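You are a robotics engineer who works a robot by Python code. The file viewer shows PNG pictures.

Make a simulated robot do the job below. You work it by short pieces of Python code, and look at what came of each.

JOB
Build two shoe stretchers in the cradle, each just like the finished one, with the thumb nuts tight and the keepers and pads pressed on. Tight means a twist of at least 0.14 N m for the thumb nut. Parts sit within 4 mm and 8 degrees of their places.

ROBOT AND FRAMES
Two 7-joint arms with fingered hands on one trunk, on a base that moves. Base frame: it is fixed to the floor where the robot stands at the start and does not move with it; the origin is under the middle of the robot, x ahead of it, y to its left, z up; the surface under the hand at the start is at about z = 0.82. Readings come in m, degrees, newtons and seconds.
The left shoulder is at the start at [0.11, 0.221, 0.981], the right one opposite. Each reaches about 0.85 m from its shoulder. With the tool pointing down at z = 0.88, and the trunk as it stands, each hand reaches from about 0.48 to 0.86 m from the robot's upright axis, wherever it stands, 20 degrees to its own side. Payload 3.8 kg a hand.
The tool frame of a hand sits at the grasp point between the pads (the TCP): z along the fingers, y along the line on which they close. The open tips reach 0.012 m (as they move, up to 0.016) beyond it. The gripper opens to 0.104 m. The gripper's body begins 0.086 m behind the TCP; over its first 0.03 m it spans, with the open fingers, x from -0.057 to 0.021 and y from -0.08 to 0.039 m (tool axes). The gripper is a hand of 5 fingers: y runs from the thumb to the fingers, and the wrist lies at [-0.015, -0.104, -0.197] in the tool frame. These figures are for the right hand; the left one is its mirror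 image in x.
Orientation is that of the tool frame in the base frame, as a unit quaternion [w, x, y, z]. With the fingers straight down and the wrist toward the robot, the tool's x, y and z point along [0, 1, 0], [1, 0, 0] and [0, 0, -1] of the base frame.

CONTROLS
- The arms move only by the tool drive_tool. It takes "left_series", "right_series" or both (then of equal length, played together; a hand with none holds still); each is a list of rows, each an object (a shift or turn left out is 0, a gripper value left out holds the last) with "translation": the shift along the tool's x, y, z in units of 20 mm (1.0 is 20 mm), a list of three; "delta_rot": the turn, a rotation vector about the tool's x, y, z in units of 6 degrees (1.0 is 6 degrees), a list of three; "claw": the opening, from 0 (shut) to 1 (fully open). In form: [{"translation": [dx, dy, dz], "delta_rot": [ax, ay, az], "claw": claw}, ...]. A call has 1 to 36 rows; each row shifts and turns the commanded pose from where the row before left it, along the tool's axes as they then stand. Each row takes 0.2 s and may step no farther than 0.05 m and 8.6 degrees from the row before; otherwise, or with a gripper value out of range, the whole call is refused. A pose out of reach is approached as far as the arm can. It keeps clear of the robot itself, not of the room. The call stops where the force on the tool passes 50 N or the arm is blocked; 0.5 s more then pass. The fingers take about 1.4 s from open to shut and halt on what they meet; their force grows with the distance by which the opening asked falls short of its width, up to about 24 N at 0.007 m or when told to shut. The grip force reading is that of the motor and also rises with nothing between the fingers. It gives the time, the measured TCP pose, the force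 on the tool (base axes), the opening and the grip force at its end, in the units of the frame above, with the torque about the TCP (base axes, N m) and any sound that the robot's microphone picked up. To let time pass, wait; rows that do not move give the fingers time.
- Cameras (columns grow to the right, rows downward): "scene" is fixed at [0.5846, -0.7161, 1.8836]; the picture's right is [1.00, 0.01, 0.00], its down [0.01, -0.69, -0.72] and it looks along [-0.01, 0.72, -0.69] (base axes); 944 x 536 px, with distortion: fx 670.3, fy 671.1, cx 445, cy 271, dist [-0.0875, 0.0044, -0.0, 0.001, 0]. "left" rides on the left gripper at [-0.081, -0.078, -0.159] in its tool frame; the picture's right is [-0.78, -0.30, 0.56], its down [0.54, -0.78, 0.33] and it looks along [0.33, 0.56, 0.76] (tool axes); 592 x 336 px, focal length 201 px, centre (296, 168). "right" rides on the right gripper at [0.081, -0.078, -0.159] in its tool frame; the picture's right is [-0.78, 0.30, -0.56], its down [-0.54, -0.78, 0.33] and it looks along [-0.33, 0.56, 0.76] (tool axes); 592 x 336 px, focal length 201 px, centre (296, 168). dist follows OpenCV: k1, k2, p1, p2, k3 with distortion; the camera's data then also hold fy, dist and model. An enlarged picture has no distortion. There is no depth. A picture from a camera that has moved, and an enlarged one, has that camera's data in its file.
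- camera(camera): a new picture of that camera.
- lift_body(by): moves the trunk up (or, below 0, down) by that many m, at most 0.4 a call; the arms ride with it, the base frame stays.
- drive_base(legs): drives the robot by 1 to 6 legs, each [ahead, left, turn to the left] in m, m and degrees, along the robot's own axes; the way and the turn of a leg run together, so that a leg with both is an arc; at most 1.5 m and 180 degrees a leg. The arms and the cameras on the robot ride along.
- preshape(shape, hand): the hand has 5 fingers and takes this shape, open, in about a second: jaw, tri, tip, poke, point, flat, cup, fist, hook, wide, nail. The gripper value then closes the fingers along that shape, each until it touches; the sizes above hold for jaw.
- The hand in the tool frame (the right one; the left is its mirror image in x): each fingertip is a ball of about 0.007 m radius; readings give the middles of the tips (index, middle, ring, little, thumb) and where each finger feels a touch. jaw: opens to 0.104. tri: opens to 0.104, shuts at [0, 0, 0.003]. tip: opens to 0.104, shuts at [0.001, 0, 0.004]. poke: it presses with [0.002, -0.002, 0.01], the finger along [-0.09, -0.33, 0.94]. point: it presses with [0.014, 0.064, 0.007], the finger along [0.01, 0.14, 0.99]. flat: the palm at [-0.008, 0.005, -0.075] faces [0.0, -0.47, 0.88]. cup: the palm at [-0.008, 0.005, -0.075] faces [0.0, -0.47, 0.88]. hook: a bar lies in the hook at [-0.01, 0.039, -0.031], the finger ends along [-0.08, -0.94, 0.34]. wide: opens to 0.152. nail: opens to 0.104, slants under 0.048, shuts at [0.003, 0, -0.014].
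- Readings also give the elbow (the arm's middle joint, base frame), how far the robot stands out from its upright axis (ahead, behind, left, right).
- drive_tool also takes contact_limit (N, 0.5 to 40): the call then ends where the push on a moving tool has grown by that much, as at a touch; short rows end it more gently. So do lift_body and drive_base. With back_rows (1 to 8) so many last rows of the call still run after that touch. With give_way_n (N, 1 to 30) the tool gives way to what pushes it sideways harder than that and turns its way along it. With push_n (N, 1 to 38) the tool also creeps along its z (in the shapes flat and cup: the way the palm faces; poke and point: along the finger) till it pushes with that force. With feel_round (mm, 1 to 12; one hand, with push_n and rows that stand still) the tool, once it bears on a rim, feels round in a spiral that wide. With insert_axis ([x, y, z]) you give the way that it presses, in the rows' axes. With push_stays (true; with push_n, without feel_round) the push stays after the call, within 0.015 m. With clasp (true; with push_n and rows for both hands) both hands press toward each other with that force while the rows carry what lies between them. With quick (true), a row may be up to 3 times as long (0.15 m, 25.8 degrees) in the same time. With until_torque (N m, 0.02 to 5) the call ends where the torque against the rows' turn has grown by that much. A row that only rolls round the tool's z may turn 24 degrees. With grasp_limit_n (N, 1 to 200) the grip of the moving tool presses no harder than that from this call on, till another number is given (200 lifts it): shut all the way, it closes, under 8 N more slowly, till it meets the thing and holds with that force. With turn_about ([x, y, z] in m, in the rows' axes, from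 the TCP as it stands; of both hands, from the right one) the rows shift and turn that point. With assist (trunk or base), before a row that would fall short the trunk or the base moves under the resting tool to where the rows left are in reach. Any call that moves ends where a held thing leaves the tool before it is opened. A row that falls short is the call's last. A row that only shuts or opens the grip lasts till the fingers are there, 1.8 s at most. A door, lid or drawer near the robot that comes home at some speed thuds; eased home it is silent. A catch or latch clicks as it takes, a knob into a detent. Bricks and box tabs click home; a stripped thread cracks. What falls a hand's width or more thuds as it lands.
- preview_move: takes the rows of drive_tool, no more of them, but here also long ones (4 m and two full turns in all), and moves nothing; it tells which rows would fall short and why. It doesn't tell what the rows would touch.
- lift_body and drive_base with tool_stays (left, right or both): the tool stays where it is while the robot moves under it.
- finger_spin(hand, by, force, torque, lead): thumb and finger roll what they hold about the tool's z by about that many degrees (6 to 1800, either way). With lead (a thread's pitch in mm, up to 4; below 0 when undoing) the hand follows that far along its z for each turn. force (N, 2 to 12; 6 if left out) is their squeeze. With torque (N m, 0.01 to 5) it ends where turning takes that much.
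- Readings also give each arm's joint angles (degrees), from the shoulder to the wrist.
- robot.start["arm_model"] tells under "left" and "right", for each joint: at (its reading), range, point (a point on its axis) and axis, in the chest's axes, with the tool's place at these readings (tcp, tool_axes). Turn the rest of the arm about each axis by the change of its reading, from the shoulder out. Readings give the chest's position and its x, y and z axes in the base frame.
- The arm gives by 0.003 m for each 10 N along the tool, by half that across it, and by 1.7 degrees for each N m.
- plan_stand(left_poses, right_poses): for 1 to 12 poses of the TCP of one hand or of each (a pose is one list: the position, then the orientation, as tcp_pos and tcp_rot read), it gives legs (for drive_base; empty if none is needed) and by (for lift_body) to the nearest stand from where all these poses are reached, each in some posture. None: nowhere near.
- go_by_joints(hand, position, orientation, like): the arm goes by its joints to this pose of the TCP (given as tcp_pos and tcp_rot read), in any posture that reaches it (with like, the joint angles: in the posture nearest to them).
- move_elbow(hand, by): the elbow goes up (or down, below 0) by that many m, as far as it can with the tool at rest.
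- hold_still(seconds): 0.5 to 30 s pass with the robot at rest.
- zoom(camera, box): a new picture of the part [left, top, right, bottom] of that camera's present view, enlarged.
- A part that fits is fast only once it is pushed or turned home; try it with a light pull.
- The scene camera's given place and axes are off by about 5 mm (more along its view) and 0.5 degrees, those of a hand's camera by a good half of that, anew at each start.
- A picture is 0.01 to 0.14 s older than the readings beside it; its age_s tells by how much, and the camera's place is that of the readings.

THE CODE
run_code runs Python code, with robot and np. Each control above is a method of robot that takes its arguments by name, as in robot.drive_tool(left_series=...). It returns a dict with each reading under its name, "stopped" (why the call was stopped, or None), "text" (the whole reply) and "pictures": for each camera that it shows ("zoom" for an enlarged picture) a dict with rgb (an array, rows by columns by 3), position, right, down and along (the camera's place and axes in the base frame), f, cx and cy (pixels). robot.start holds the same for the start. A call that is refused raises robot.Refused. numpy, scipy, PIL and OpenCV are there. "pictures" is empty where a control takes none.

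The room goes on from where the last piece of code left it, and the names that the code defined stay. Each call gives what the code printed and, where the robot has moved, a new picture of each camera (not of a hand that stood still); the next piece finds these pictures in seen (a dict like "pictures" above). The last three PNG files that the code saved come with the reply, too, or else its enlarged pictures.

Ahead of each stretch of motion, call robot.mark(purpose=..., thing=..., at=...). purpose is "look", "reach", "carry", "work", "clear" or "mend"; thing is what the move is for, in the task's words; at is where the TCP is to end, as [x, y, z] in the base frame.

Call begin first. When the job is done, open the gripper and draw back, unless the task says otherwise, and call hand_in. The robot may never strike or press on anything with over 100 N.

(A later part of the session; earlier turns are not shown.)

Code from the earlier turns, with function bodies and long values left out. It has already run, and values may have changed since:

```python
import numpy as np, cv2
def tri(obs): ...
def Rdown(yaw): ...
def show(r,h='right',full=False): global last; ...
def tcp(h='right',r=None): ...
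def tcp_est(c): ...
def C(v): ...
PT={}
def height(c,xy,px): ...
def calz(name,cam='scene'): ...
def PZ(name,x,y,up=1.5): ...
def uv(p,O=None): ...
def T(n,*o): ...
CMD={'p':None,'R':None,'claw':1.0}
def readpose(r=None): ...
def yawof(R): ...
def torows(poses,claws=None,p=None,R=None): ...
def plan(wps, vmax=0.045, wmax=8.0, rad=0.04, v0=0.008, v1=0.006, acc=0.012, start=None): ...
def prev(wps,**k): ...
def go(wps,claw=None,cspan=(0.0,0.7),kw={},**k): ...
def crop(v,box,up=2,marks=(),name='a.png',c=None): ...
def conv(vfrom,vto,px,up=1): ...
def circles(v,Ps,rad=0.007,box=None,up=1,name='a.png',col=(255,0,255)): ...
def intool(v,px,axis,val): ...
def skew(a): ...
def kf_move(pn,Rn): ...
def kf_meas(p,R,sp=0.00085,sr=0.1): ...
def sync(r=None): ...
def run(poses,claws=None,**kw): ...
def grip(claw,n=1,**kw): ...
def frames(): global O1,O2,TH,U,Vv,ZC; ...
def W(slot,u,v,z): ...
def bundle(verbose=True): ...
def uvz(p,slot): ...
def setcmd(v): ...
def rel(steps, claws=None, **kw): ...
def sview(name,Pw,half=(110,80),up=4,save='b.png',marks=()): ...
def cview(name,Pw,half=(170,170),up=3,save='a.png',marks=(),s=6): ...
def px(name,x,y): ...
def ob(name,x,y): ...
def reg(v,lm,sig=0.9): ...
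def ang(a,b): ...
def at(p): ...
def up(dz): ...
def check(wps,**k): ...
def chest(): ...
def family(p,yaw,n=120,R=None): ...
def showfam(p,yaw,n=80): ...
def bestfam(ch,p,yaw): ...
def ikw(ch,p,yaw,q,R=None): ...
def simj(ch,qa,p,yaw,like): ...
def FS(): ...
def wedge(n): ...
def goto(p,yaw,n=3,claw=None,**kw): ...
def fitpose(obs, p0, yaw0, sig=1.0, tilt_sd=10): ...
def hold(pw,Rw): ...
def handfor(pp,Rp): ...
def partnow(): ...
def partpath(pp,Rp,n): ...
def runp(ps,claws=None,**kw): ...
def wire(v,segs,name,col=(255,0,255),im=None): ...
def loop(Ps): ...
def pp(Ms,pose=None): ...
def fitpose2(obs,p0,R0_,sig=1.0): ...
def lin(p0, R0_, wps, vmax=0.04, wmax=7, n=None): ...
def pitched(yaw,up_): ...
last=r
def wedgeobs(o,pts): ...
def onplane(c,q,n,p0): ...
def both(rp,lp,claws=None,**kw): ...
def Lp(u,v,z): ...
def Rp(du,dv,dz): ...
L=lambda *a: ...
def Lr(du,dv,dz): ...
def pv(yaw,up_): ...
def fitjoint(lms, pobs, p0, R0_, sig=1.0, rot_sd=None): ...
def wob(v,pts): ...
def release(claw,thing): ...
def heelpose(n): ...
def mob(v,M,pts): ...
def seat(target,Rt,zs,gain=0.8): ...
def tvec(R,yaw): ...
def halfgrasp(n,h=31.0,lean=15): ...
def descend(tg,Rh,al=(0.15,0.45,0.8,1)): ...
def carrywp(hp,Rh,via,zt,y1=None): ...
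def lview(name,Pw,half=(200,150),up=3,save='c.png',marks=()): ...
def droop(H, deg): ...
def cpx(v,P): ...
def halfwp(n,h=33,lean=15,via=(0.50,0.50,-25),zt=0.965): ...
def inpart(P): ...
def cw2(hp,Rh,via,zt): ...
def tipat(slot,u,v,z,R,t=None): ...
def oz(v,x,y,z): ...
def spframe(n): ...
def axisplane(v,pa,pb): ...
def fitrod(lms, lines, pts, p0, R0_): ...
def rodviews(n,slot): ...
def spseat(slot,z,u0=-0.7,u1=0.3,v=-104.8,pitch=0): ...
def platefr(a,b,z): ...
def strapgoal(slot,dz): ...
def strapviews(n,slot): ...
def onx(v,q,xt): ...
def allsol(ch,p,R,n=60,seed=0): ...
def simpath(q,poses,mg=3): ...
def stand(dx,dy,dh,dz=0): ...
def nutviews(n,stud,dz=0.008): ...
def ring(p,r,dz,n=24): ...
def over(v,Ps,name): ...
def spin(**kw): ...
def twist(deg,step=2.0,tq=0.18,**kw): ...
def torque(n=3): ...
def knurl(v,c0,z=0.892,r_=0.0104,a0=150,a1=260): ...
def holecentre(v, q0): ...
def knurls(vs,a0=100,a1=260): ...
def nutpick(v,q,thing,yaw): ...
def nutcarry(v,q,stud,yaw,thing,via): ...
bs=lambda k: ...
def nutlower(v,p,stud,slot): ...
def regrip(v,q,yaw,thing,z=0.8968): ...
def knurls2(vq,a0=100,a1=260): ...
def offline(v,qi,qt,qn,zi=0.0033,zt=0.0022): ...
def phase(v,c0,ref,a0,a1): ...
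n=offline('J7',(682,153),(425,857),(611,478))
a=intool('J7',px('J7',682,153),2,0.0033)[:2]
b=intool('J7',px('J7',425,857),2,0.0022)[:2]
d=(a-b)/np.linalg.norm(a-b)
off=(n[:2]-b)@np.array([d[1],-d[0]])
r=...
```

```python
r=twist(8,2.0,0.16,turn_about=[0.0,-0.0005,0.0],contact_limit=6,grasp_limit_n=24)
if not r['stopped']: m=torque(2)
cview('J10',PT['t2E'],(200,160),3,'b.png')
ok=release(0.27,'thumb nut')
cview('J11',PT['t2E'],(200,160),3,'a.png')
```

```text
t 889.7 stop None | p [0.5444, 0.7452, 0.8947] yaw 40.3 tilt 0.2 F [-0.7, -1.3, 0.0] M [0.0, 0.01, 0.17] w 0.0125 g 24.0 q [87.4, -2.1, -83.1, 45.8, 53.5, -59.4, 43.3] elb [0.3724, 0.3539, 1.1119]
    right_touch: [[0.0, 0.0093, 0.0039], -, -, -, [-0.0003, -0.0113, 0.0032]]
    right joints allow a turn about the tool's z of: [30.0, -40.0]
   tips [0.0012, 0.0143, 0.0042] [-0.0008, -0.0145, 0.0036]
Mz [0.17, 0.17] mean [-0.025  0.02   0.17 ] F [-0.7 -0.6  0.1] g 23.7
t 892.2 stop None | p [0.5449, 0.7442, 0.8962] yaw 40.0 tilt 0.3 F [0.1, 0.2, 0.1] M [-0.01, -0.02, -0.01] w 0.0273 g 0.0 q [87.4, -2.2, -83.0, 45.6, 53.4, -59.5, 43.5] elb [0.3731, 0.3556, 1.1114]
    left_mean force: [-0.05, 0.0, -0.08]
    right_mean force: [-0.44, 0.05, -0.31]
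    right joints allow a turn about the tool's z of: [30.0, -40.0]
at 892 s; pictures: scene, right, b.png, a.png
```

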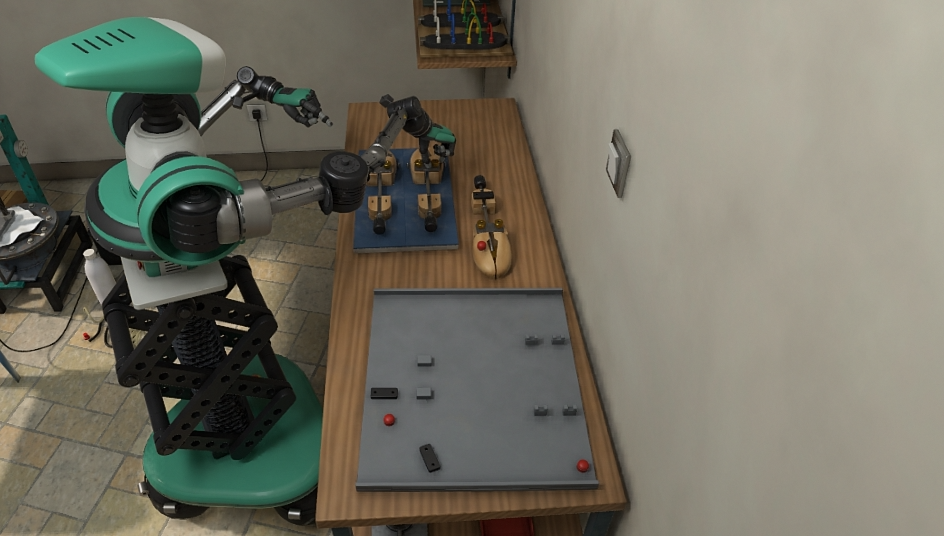

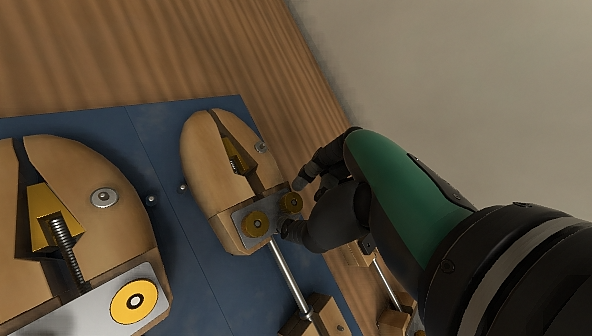

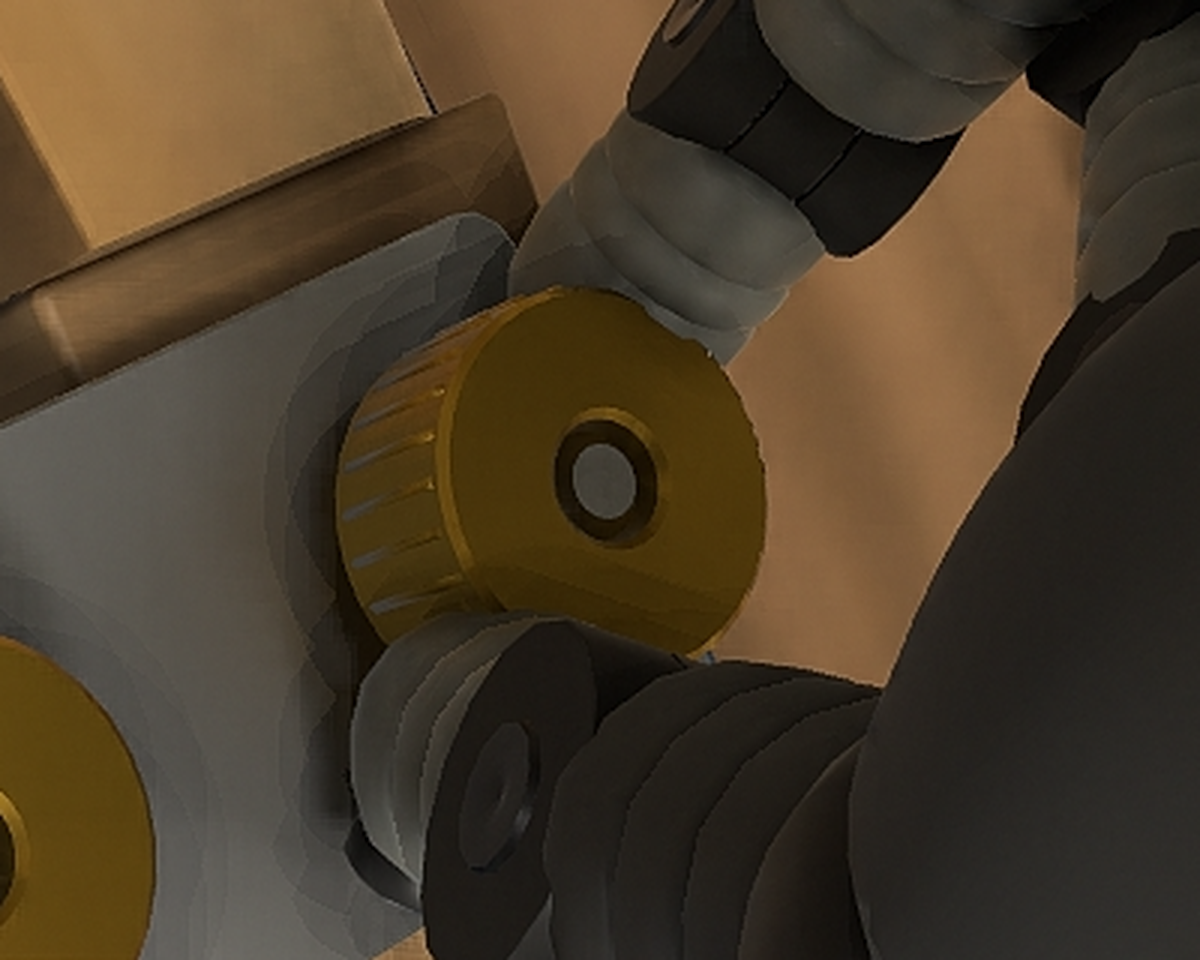

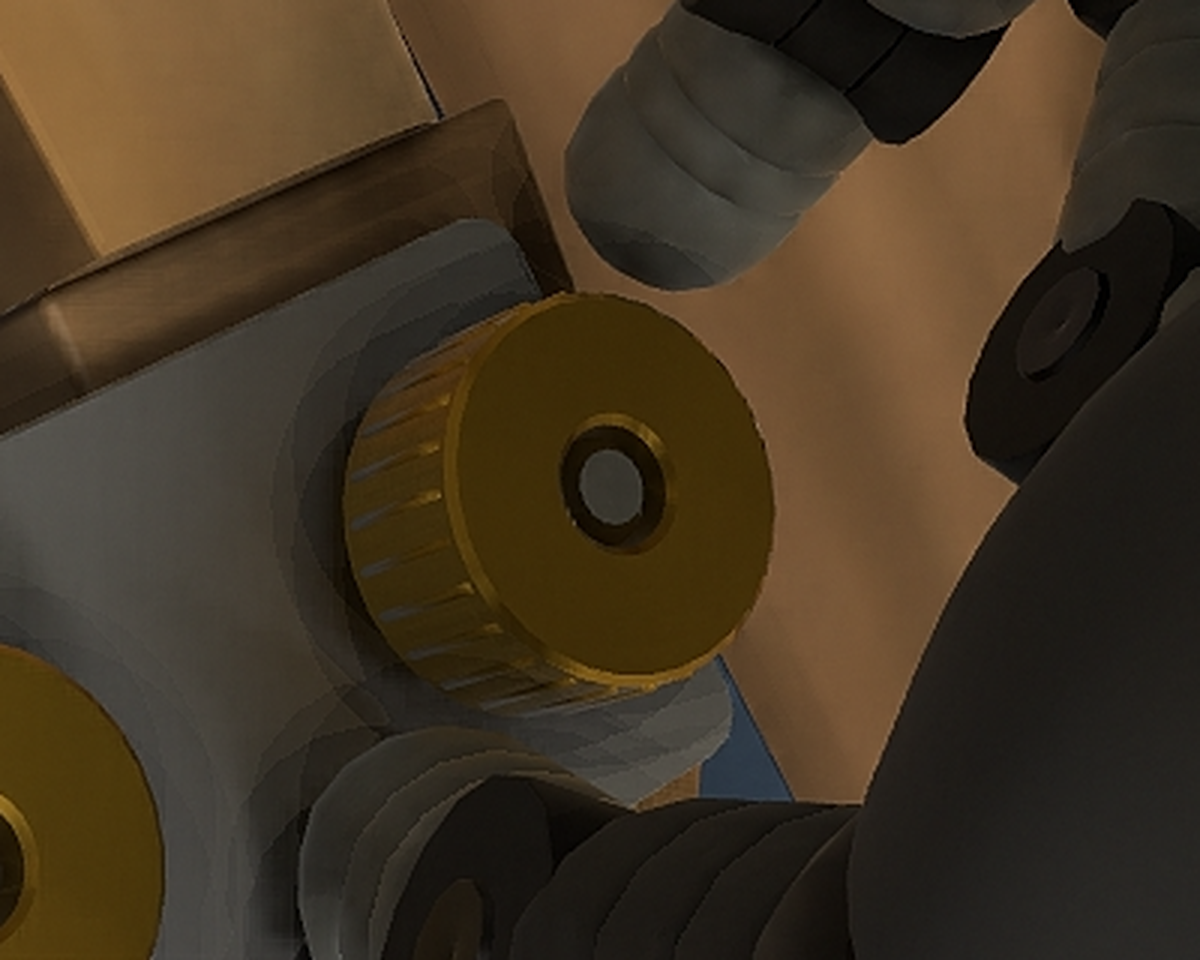

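```python
print({k:PT[k].round(4) for k in PT if k.startswith(('k1','k2','hp','pad','p1','p2','pp'))})
print(list(PT.keys()))
sview('K0a',np.array([0.47,0.03,0.835]),(150,120),3.5,'a.png',marks=[PT['k1a'],PT['k1b']])
sview('K0b',(PT['hp1W']+PT['hp2E'])/2,(190,100),3.2,'b.png',marks=[PT[k] for k in ('hp1W','hp1E','hp2W','hp2E')])
lview('K0l',(PT['hp1W']+PT['hp2E'])/2,(200,160),3,'c.png',marks=[PT[k] for k in ('hp1W','hp1E','hp2W','hp2E')])
```

```text
{'k1a': array([0.4426, 0.0502, 0.8372]), 'k1b': array([0.4767, 0.0509, 0.8372]), 'k2a': array([ 0.5447, -0.0739,  0.8372]), 'k2b': array([ 0.5578, -0.1053,  0.8372]), 'p1W': array([0.6836, 0.2937, 0.8317]), 'p1S': array([0.7377, 0.2542, 0.8318]), 'p1ta': array([0.7042, 0.3013, 0.889 ]), 'p1tb': array([0.7381, 0.2766, 0.8889]), 'p2W': array([ 0.6157, -0.1015,  0.8317]), 'p2S': array([ 0.6318, -0.1337,  0.8318]), 'p2ta': array([ 0.6349, -0.1123,  0.8891]), 'p2tb': array([ 0.6725, -0.0938,  0.8891]), 'ppD': array([0.5354, 0.2763, 0.8727]), 'ppC': array([0.5434, 0.1016, 0.8726]), 'p1N': array([0.7045, 0.3229, 0.8319]), 'p1E': array([0.7594, 0.2843, 0.8316]), 'hp1W': array([0.3905, 0.6001, 0.8782]), 'hp1E': array([0.4244, 0.6024, 0.8782]), 'hp2W': array([0.5153, 0.6097, 0.8782]), 'hp2E': array([0.5491, 0.6117, 0.8782])}
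['hD', 'hA', 'hB', 'hC', 's1a', 's1b', 's2a', 's2b', 'k1a', 'k1b', 'k2a', 'k2b', 'n1', 'n2', 'n3', 'n4', 'p1W', 'p1S', 'p1ta', 'p1tb', 'p2W', 'p2S', 'p2ta', 'p2tb', 'Ari', 'Dri', 'Cri', 'Bri', 'h1pa', 'h1pb', 'h2pa', 'h2pb', 'ppD', 'ppC', 'h1ca', 'h1cb', 'h2ca', 'h2cb', 'fnW', 'fnE', 'crSE', 'crSW', 'crNW', 'crNE', 'r1NW', 'r1NE', 'r1SE', 'r1SW', 'w1NW', 'w1NE', 'w1SE', 'w1SW', 'r2NW', 'r2SW', 'w2NW', 'w2NE', 'w2SE', 'w2SW', 'fkW', 'fkE', 'p1N', 'p1E', 'W1a', 'W1b', 'W1t1', 'W1t2', 'r2NE', 'h2NW', 'q_NW', 'q_SW', 'q_NE', 'q_SE', 'W2a', 'W2b', 'W2t1', 'W2t2', 'sp1c1', 'sp1c2', 'sp2c1', 'sp2c2', 'h2NE', 'r2SE', 't1W', 't1E', 't2W', 't2E', 'pn1', 'pn2', 'pn3', 'pn4', 'W2an', 'W2t1n', 'W2t2n', 'h1NW', 'h1NE', 'g1tW', 'g1tE', 'g1rW', 'g1rE', 'g2tW', 'g2tE', 'g2rW', 'g2rE', 'Adi', 'An0', 'An1', 'Afo', 'sp1t', 'sp2t', 'hp1W', 'hp1E', 'hp2W', 'hp2E', 's1NW', 's1SW', 's1SE', 's1NE', 's2SW', 's2NW', 's2NE', 's2SE']
at 892 s; pictures: a.png, b.png, c.png
```

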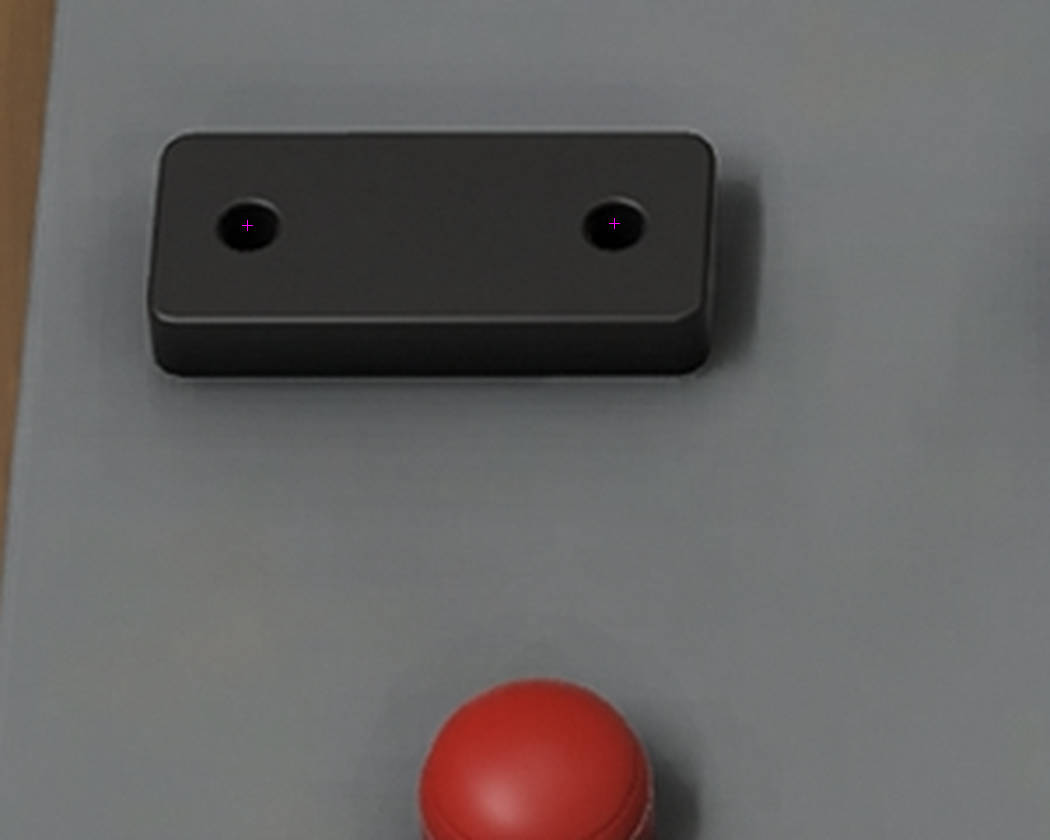

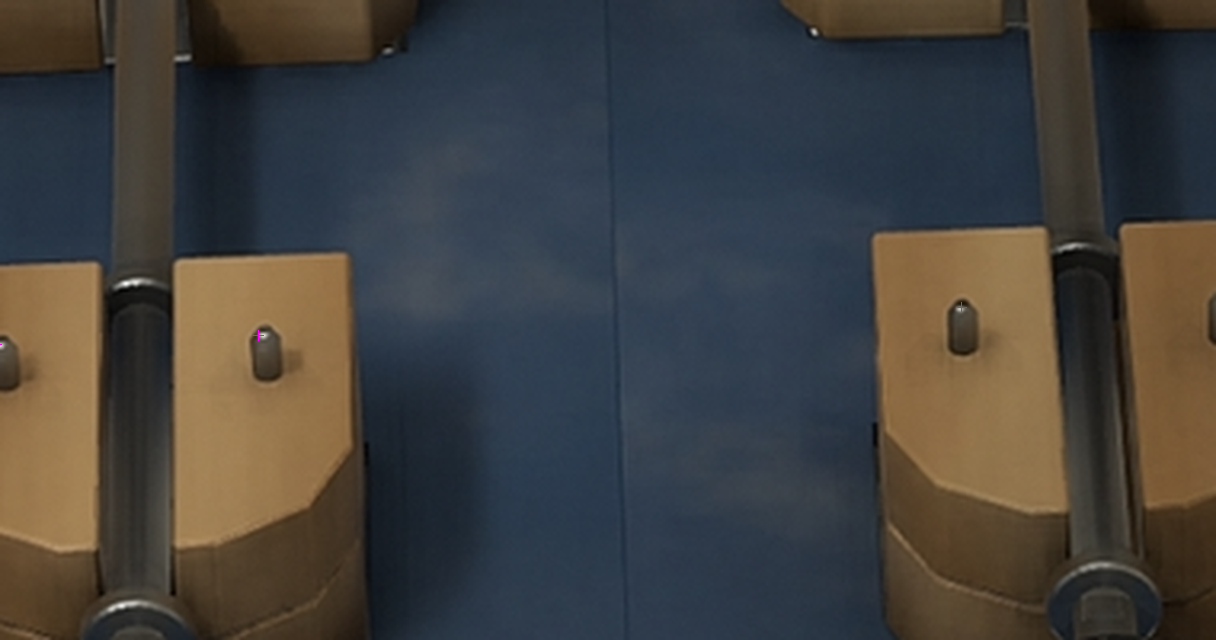

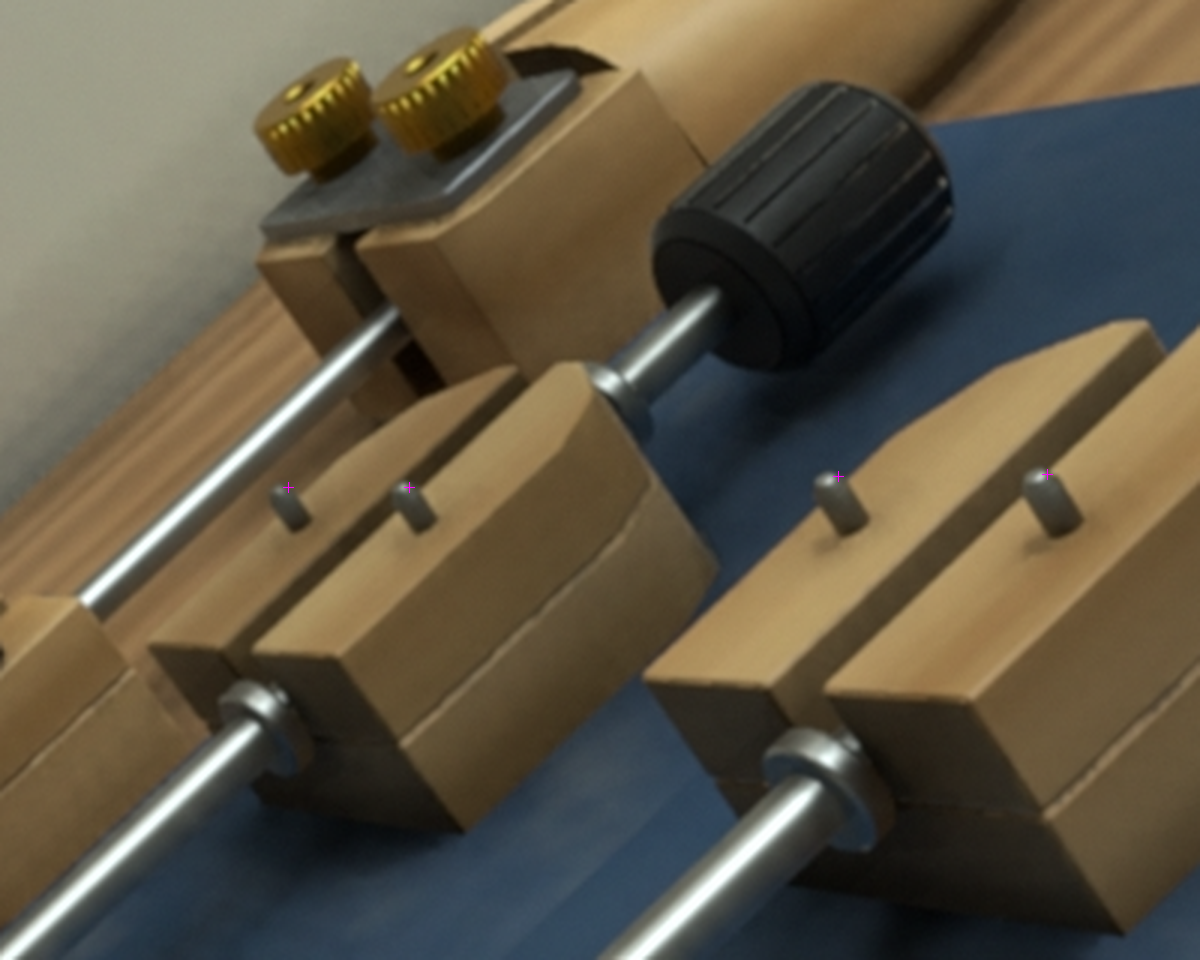

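```python
sview('K1a',(PT['hp1W']+PT['hp1E'])/2,(110,80),5,'a.png',marks=[PT[k] for k in ('hp1W','hp1E')])
sview('K1b',(PT['hp2W']+PT['hp2E'])/2,(110,80),5,'b.png',marks=[PT[k] for k in ('hp2W','hp2E')])
sview('K1c',(PT['fkW']+PT['fkE'])/2,(110,80),5,'c.png',marks=[PT[k] for k in ('fkW','fkE')])
K1=(PT['k1a']+PT['k1b'])/2; K2=(PT['k2a']+PT['k2b'])/2; H1=(PT['hp1W']+PT['hp1E'])/2; H2=(PT['hp2W']+PT['hp2E'])/2
for nm,K,yws in (('K1',K1,(91,1)),('K2',K2,(23,-67))):
  for yw in yws:
    wp=[(CMD['p']+[0,0,0.06],CMD['yaw']),(np.array([0.56,0.5,0.96]),(CMD['yaw']*2+yw)/3),(np.array([0.56,0.2,0.93]),(CMD['yaw']+2*yw)/3),(np.r_[K[:2],0.90],yw),(np.r_[K[:2],0.838],yw)]
    print(nm,yw,check(wp))
for nm,H in (('H1',H1),('H2',H2)):
  for yw in (94,4):
    wp=[(CMD['p']+[0,0,0.06],CMD['yaw']),(np.r_[H[:2],0.94],yw),(np.r_[H[:2],0.88],yw)]
    print(nm,yw,check(wp))
```

```text
K1 91 True
K1 1 True
K2 23 True
K2 -67 True
H1 94 True
H1 4 True
H2 94 True
H2 4 True
at 892 s; pictures: scene, a.png, b.png, c.png
```

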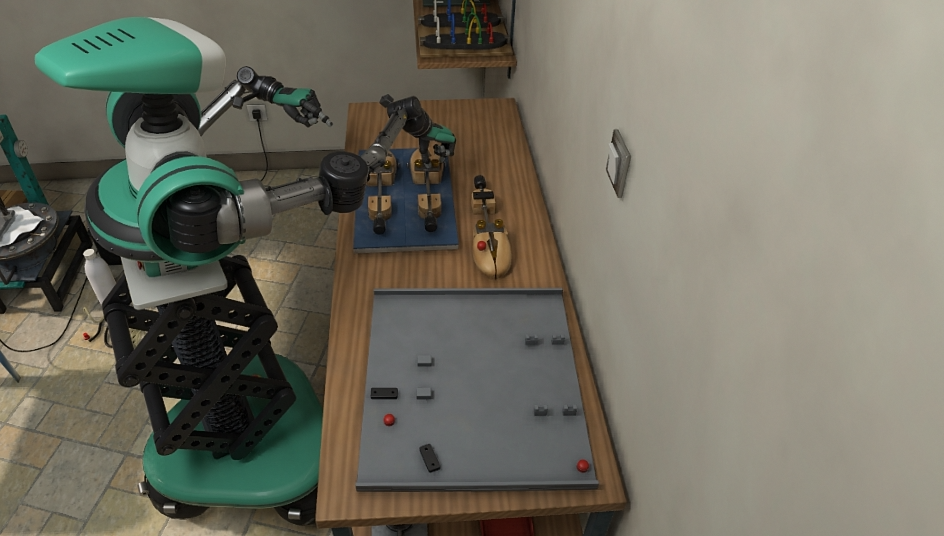

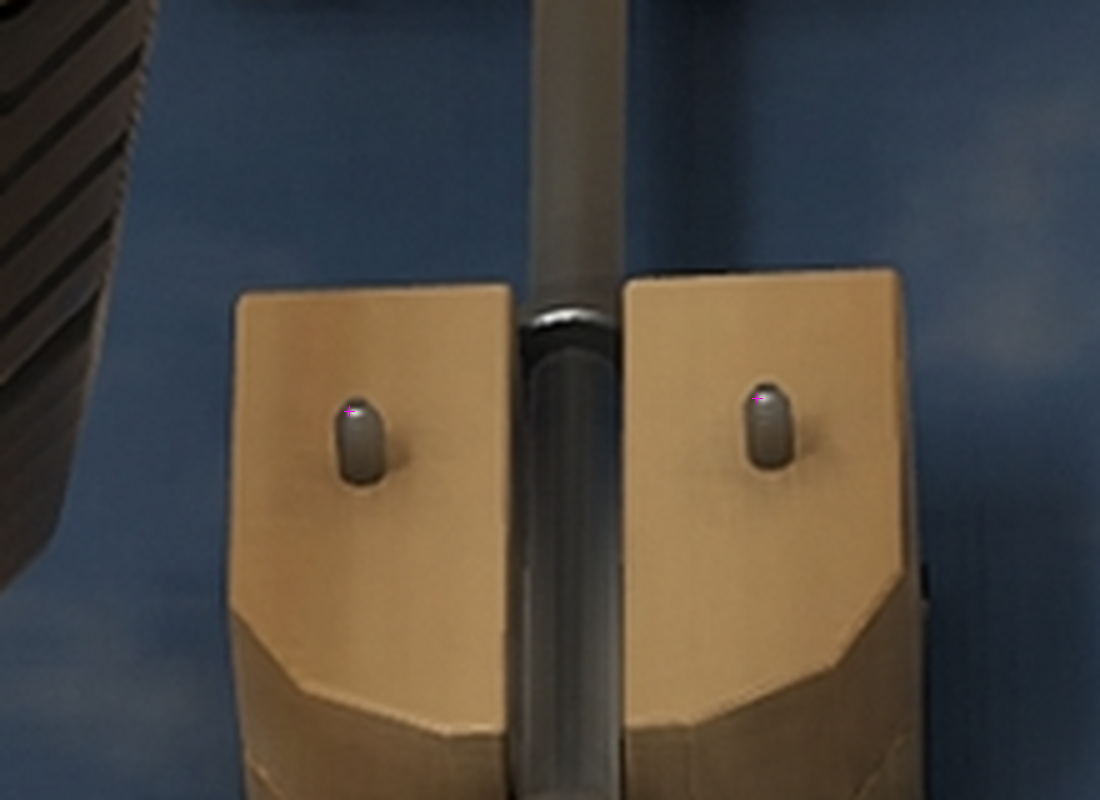

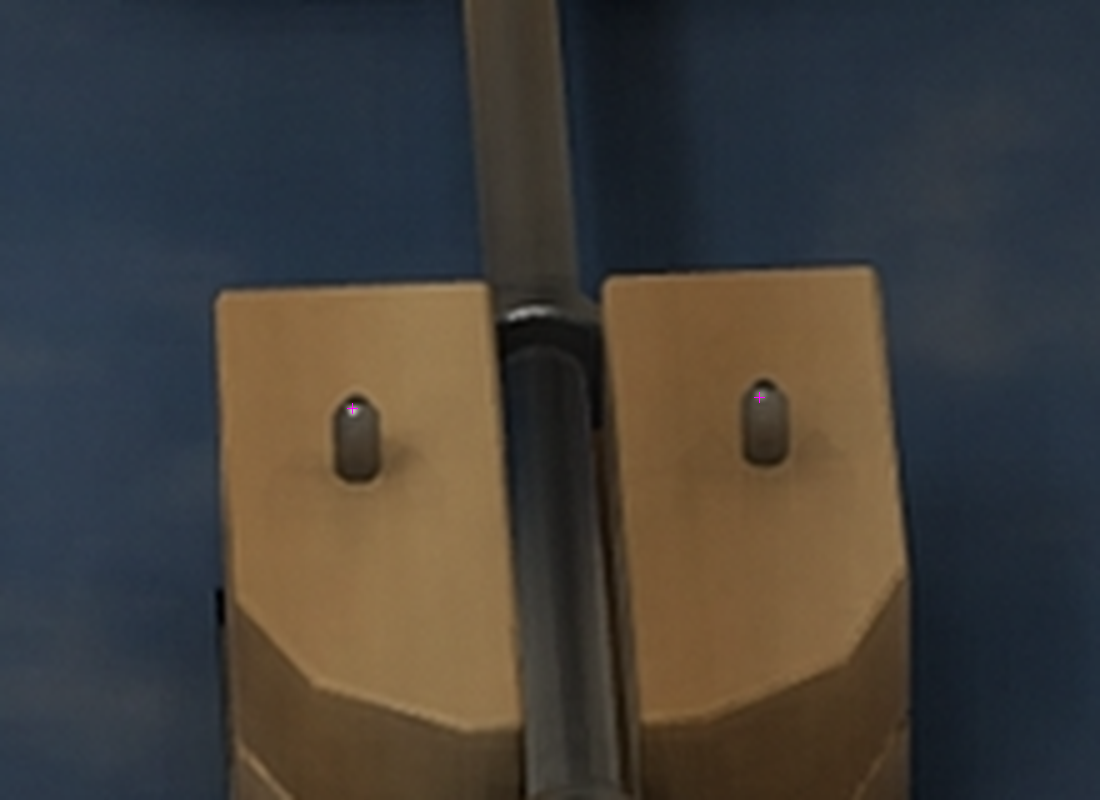

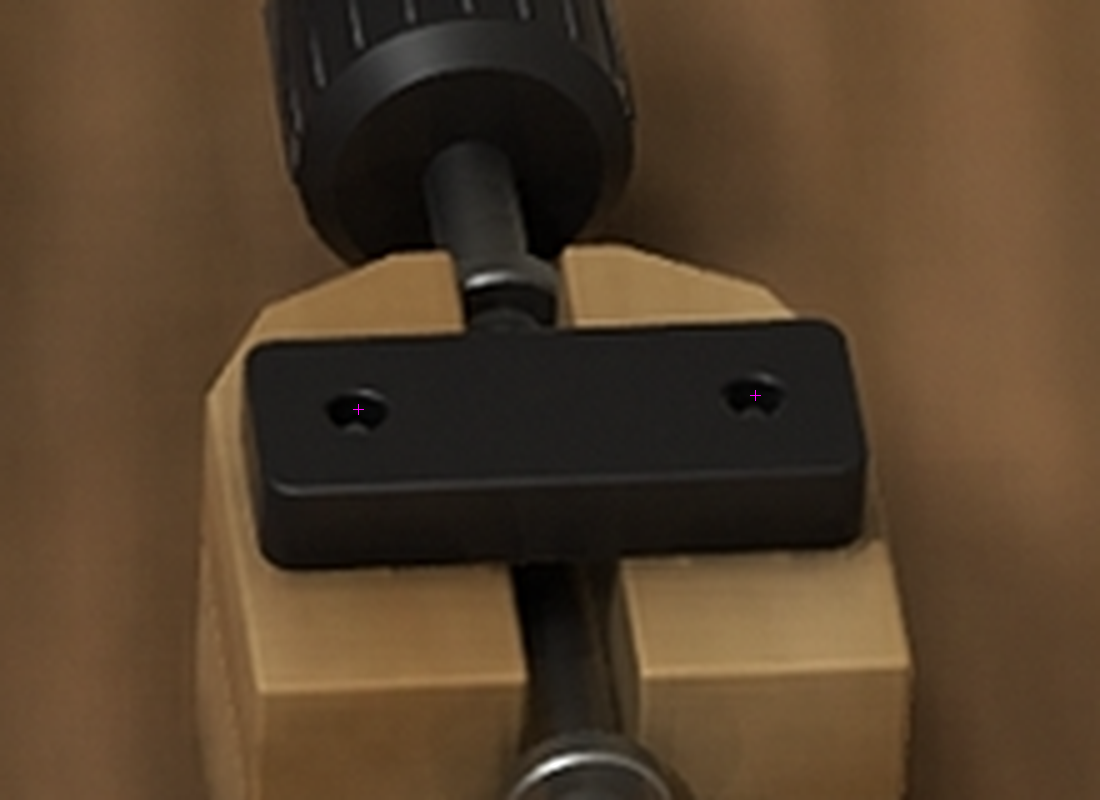

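```python
for k,v,q,ql in (('hp1W','K1a',(357,403),(1034,476)),('hp1E','K1a',(765,387),(825,479)),('hp2W','K1b',(357,400),(402,489)),('hp2E','K1b',(765,384),(280,490))):
    P,res_=tri([ob(v,*q),ob('K0l',*ql)]); s=int(k[2]); print(k,uvz(P,s),res_,uvz(oz(v,*q,0.8790),s))
    PT[k]=oz(v,*q,0.8790)
yw=91; hp=np.r_[K1[:2],0.858]
wp=[(CMD['p']+[0,0,0.06],CMD['yaw']),(np.array([0.56,0.5,0.96]),55),(np.array([0.53,0.22,0.93]),75),(np.r_[K1[:2],0.90],yw),(hp,yw)]
if check(wp):
    robot.mark(purpose='reach',thing='keeper',at=at(np.r_[K1[:2],0.839]))
    r=go(wp,claw=0.32,cspan=(0.2,0.7))
    cview('K2',K1,(260,200),2.3,'a.png',marks=[PT['k1a'],PT['k1b']]); print(r['right_fingertips'])
```

```text
hp1W [ -17.  -132.1   38.7] [0.1, 0.1] [ -17.  -132.8   39.1]
hp1E [  16.9 -132.1   38.8] [0.1, 0.1] [  16.9 -132.7   39.1]
hp2W [ -17.3 -131.9   38.6] [0.0, 0.0] [ -17.4 -132.5   39.1]
hp2E [  16.6 -132.    38.7] [0.1, 0.1] [  16.6 -132.4   39.1]
t 897.0 stop None | p [0.4561, 0.0496, 0.8607] yaw 90.7 tilt 0.1 F [-0.5, 0.4, 0.3] M [-0.02, -0.01, 0.04] w 0.0306 g 0.0 q [81.7, 118.4, -98.0, 106.6, 131.8, -62.4, -92.2] elb [0.1749, -0.1106, 1.1858]
    right joints allow a turn about the tool's z of: [60.0, -120.0]
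    read-cmd mm [-3.6 -1.   2.7] deg [ 0.11  0.   -0.31]
[[0.0008, 0.0227, 0.0043], [-0.0078, -0.0039, -0.048], [-0.0249, -0.0071, -0.0547], [-0.0359, -0.0093, -0.0618], [0.0004, -0.0236, 0.0028]]
at 897 s; pictures: scene, right, a.png
```

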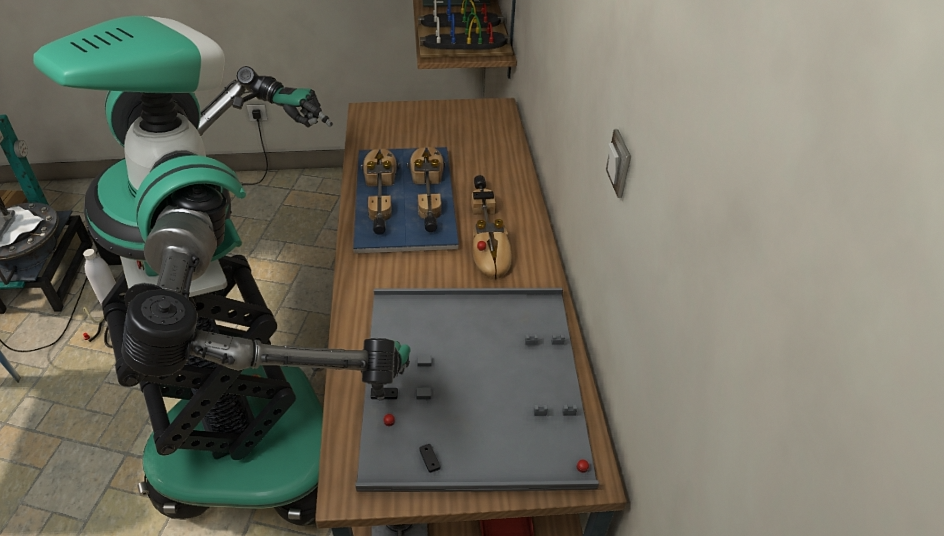

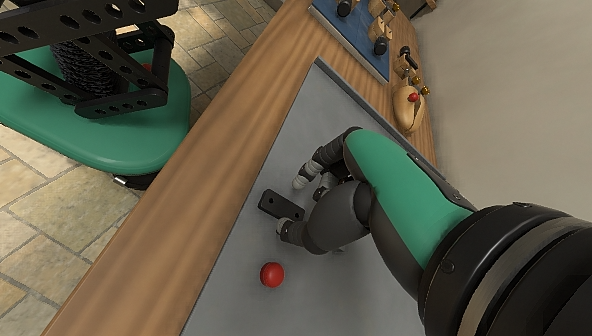

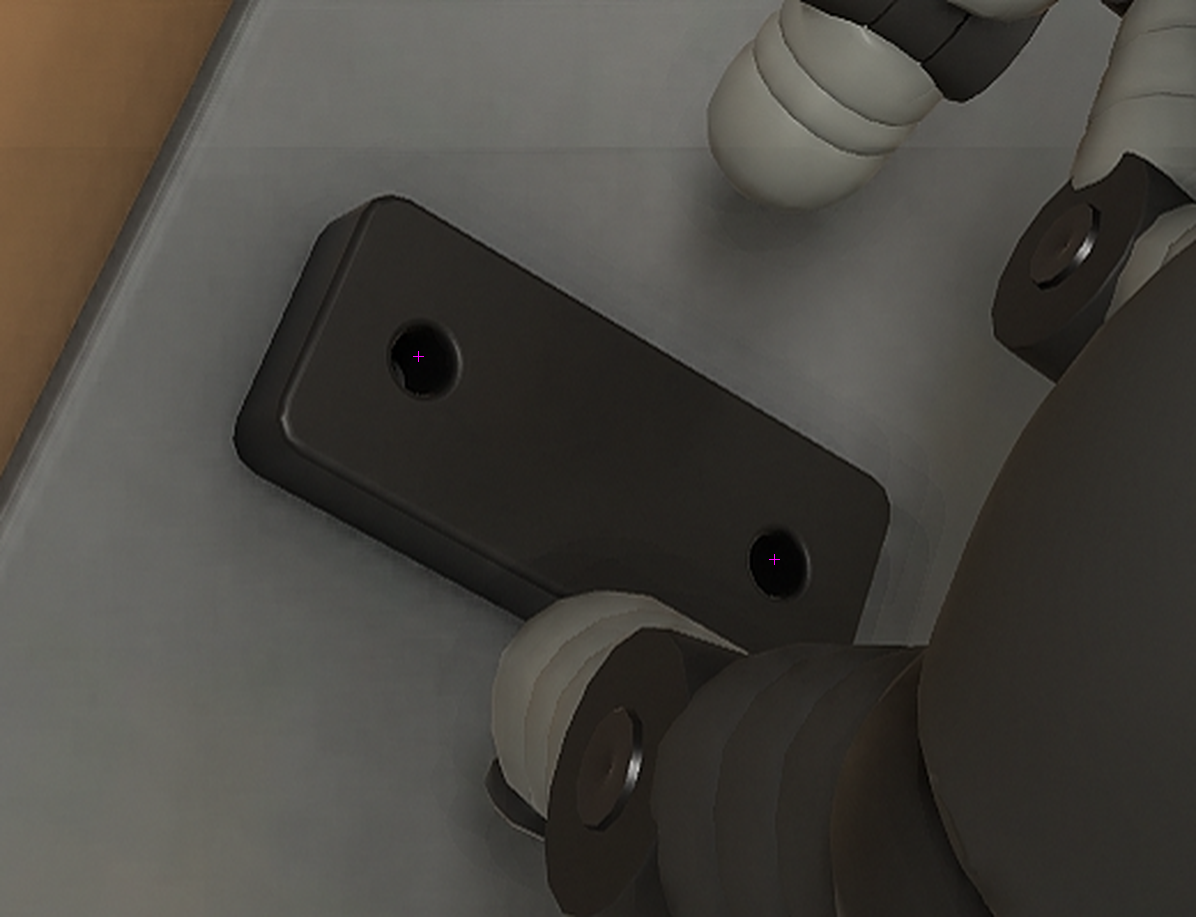

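```python
def keeppick(v,qa,qb,thing='keeper',z=0.8392):
    setcmd(v); CMD['yaw']=yawof(CMD['R']); a=oz(v,*qa,0.8372); b=oz(v,*qb,0.8372); c=(a+b)/2; d=a-b
    yw=np.degrees(np.arctan2(d[1],d[0]))-90; yw+=180*round((CMD['yaw']-yw)/180); Rn=Rdown(yw)
    tg=c-Rn@np.array([0.0012,-0.0008,0]); tg[2]=z; print('keeper',c.round(4),'len',round(np.linalg.norm(d)*1000,1),'yaw',round(yw,1),'shift',((tg-CMD['p'])*1000).round(1))
    r=runp(descend(tg,Rn,al=(0.3,0.62,0.87,1)))
    if r['stopped']: return None
    print(r.get('right_touch'))
    if r['right_force'][2]>4: return None
    r=grip(0,2,grasp_limit_n=10); cview(v+'g',c,(260,200),2.3,'a.png',marks=[a,b]); return c
c=keeppick('K2',(425,359),(779,563))
```

```text
keeper [0.4602 0.0506 0.8372] len 34.1 yaw 90.8 shift [  5.    1.3 -22.4]
t 898.2 stop None | p [0.4621, 0.0518, 0.8408] yaw 90.7 tilt 0.1 F [-1.2, -0.6, 3.1] M [0.04, 0.02, 0.03] w 0.0312 g 0.1 q [81.6, 115.7, -101.1, 104.3, 132.5, -59.9, -94.3] elb [0.1902, -0.1106, 1.1817]
    right_touch: [[0.0031, 0.0252, 0.0123], -, -, -, [0.0035, -0.0284, 0.012]]
    right joints allow a turn about the tool's z of: [60.0, -120.0]
    read-cmd mm [0.7 0.4 1.6] deg [ 0.11  0.   -0.13]
[[0.0031, 0.0252, 0.0123], None, None, None, [0.0035, -0.0284, 0.012]]
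t 899.1 stop None | p [0.4609, 0.0525, 0.8417] yaw 90.8 tilt 0.2 F [-0.7, 2.1, 3.7] M [0.09, 0.03, 0.0] w 0.011 g 8.5 q [81.6, 115.7, -101.0, 104.4, 132.6, -59.9, -94.3] elb [0.1902, -0.1106, 1.1817]
    left_mean force: [-0.03, 0.24, -0.01]
    right_mean force: [-0.26, 0.77, 3.92]
    right_touch: [[0.0014, 0.0177, 0.011], -, -, -, [0.0006, -0.0096, 0.0034]]
    right joints allow a turn about the tool's z of: [60.0, -120.0]
    tips [0.0002, 0.018, 0.0047] [-0.0002, -0.0157, 0.0037]
at 899 s; pictures: scene, right, a.png
```

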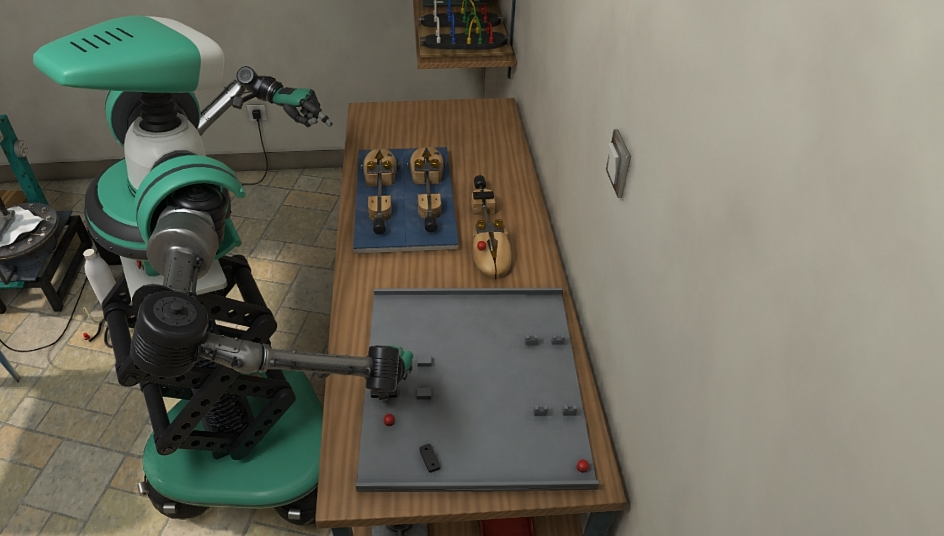

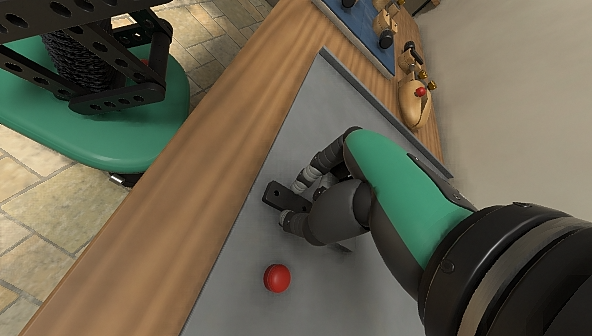

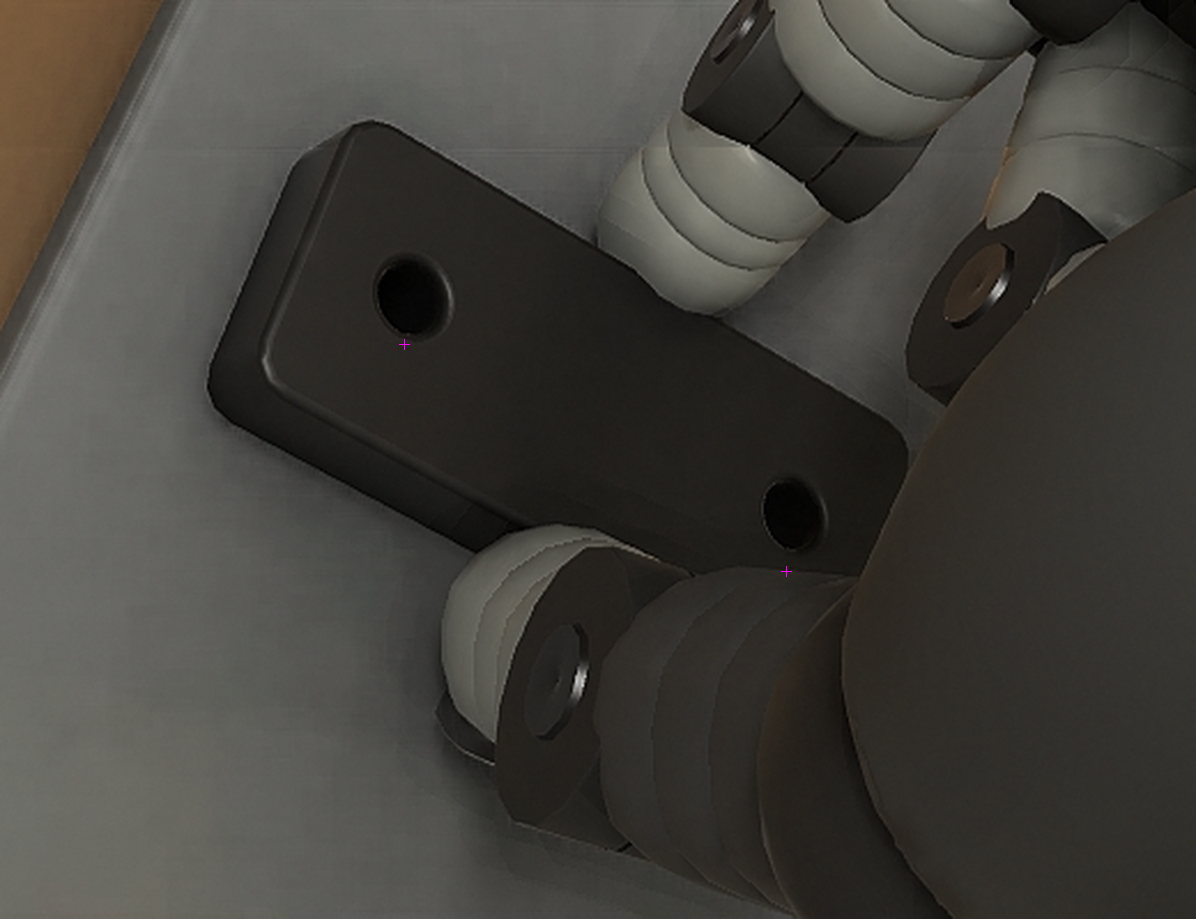

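```python
robot.mark(purpose='carry',thing='keeper',at=at(H1+[0,0,0.02]))
CMD['yaw']=yawof(CMD['R'])
r=rel([(0,0,2.5),(0,0,6),(0,0,11),(0,0,16)]); print(r['right_fingertips'])
cview('K3',tcp()[0]+[0,0,-0.003] if isinstance(tcp(),tuple) else np.array(last['right_tcp_pos'])+[0,0,-0.003],(260,200),2.3,'a.png')
```

```text
t 900.4 stop None | p [0.4601, 0.0507, 0.855] yaw 90.7 tilt 0.2 F [-0.1, 0.2, -1.7] M [-0.02, -0.01, 0.01] w 0.0158 g 10.6 q [81.5, 117.1, -98.7, 105.6, 132.0, -61.6, -92.6] elb [0.1788, -0.1134, 1.183]
    right_touch: [[0.0005, 0.0117, 0.0038], -, -, -, [-0.0003, -0.0104, 0.0031]]
    right joints allow a turn about the tool's z of: [60.0, -120.0]
    read-cmd mm [-1.5 -0.8 -0.6] deg [-0.27 -0.   -0.09]
[[0.0, 0.0165, 0.0045], [-0.0083, -0.0029, -0.0583], [-0.0253, -0.0067, -0.0651], [-0.0359, -0.0057, -0.0702], [0.0001, -0.0154, 0.0023]]
at 900 s; pictures: scene, right, a.png
```

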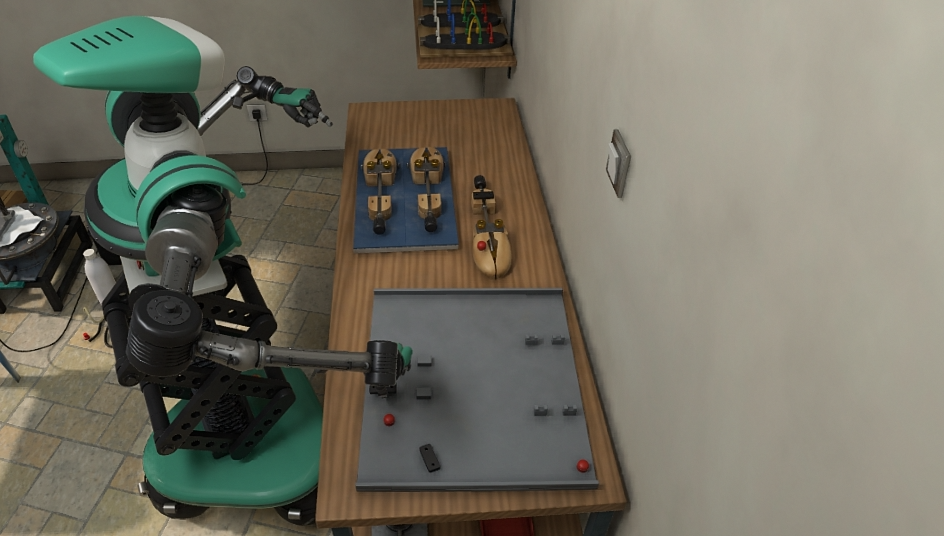

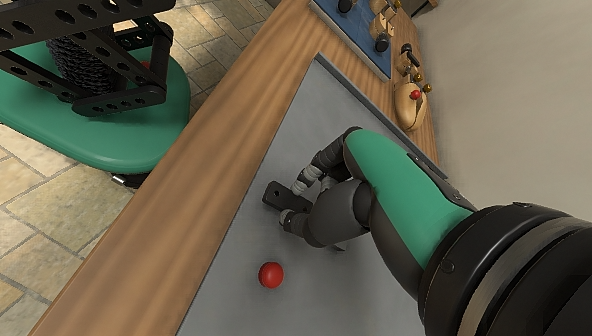

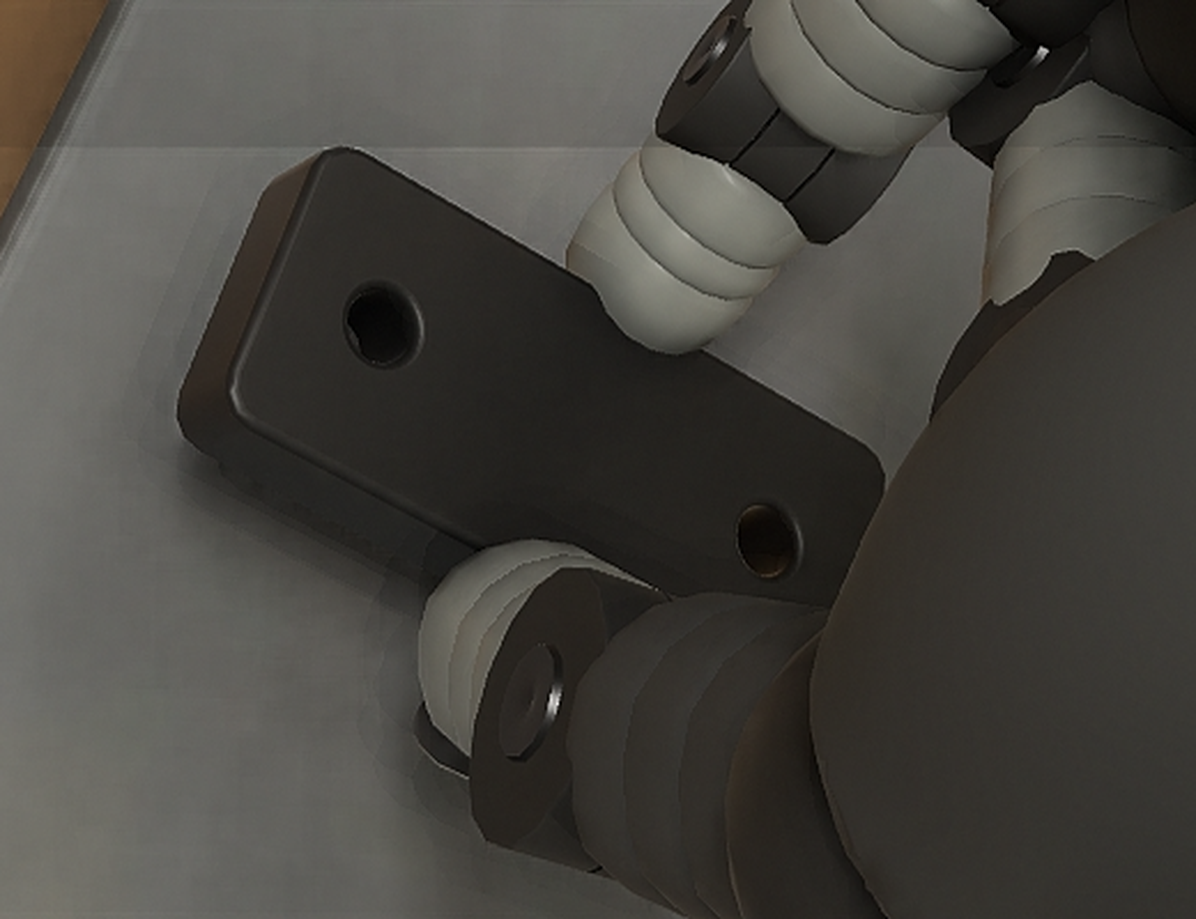

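```python
from PIL import Image
def bright(f,g=0.55,out=None):
    im=np.array(Image.open(f).convert('RGB')).astype(float)/255; Image.fromarray((np.clip(im**g*1.15,0,1)*255).astype(np.uint8)).save(out or f)
bright('a.png')
for v,qa,qb in (('K2g',(414,296),(795,514)),('K3',(384,324),(770,541))):
    for z in (0.003,0.0045): print(v,z,(intool(v,px(v,*qa),2,z)*1000).round(1),(intool(v,px(v,*qb),2,z)*1000).round(1))
```

```text
K2g 0.003 [18.9  0.3  3. ] [-14.8   1.    3. ]
K2g 0.0045 [18.4  1.   4.5] [-15.7   1.8   4.5]
K3 0.003 [18.7  0.   3. ] [-15.4   1.1   3. ]
K3 0.0045 [18.1  0.8  4.5] [-16.3   1.8   4.5]
at 900 s; pictures: a.png
```

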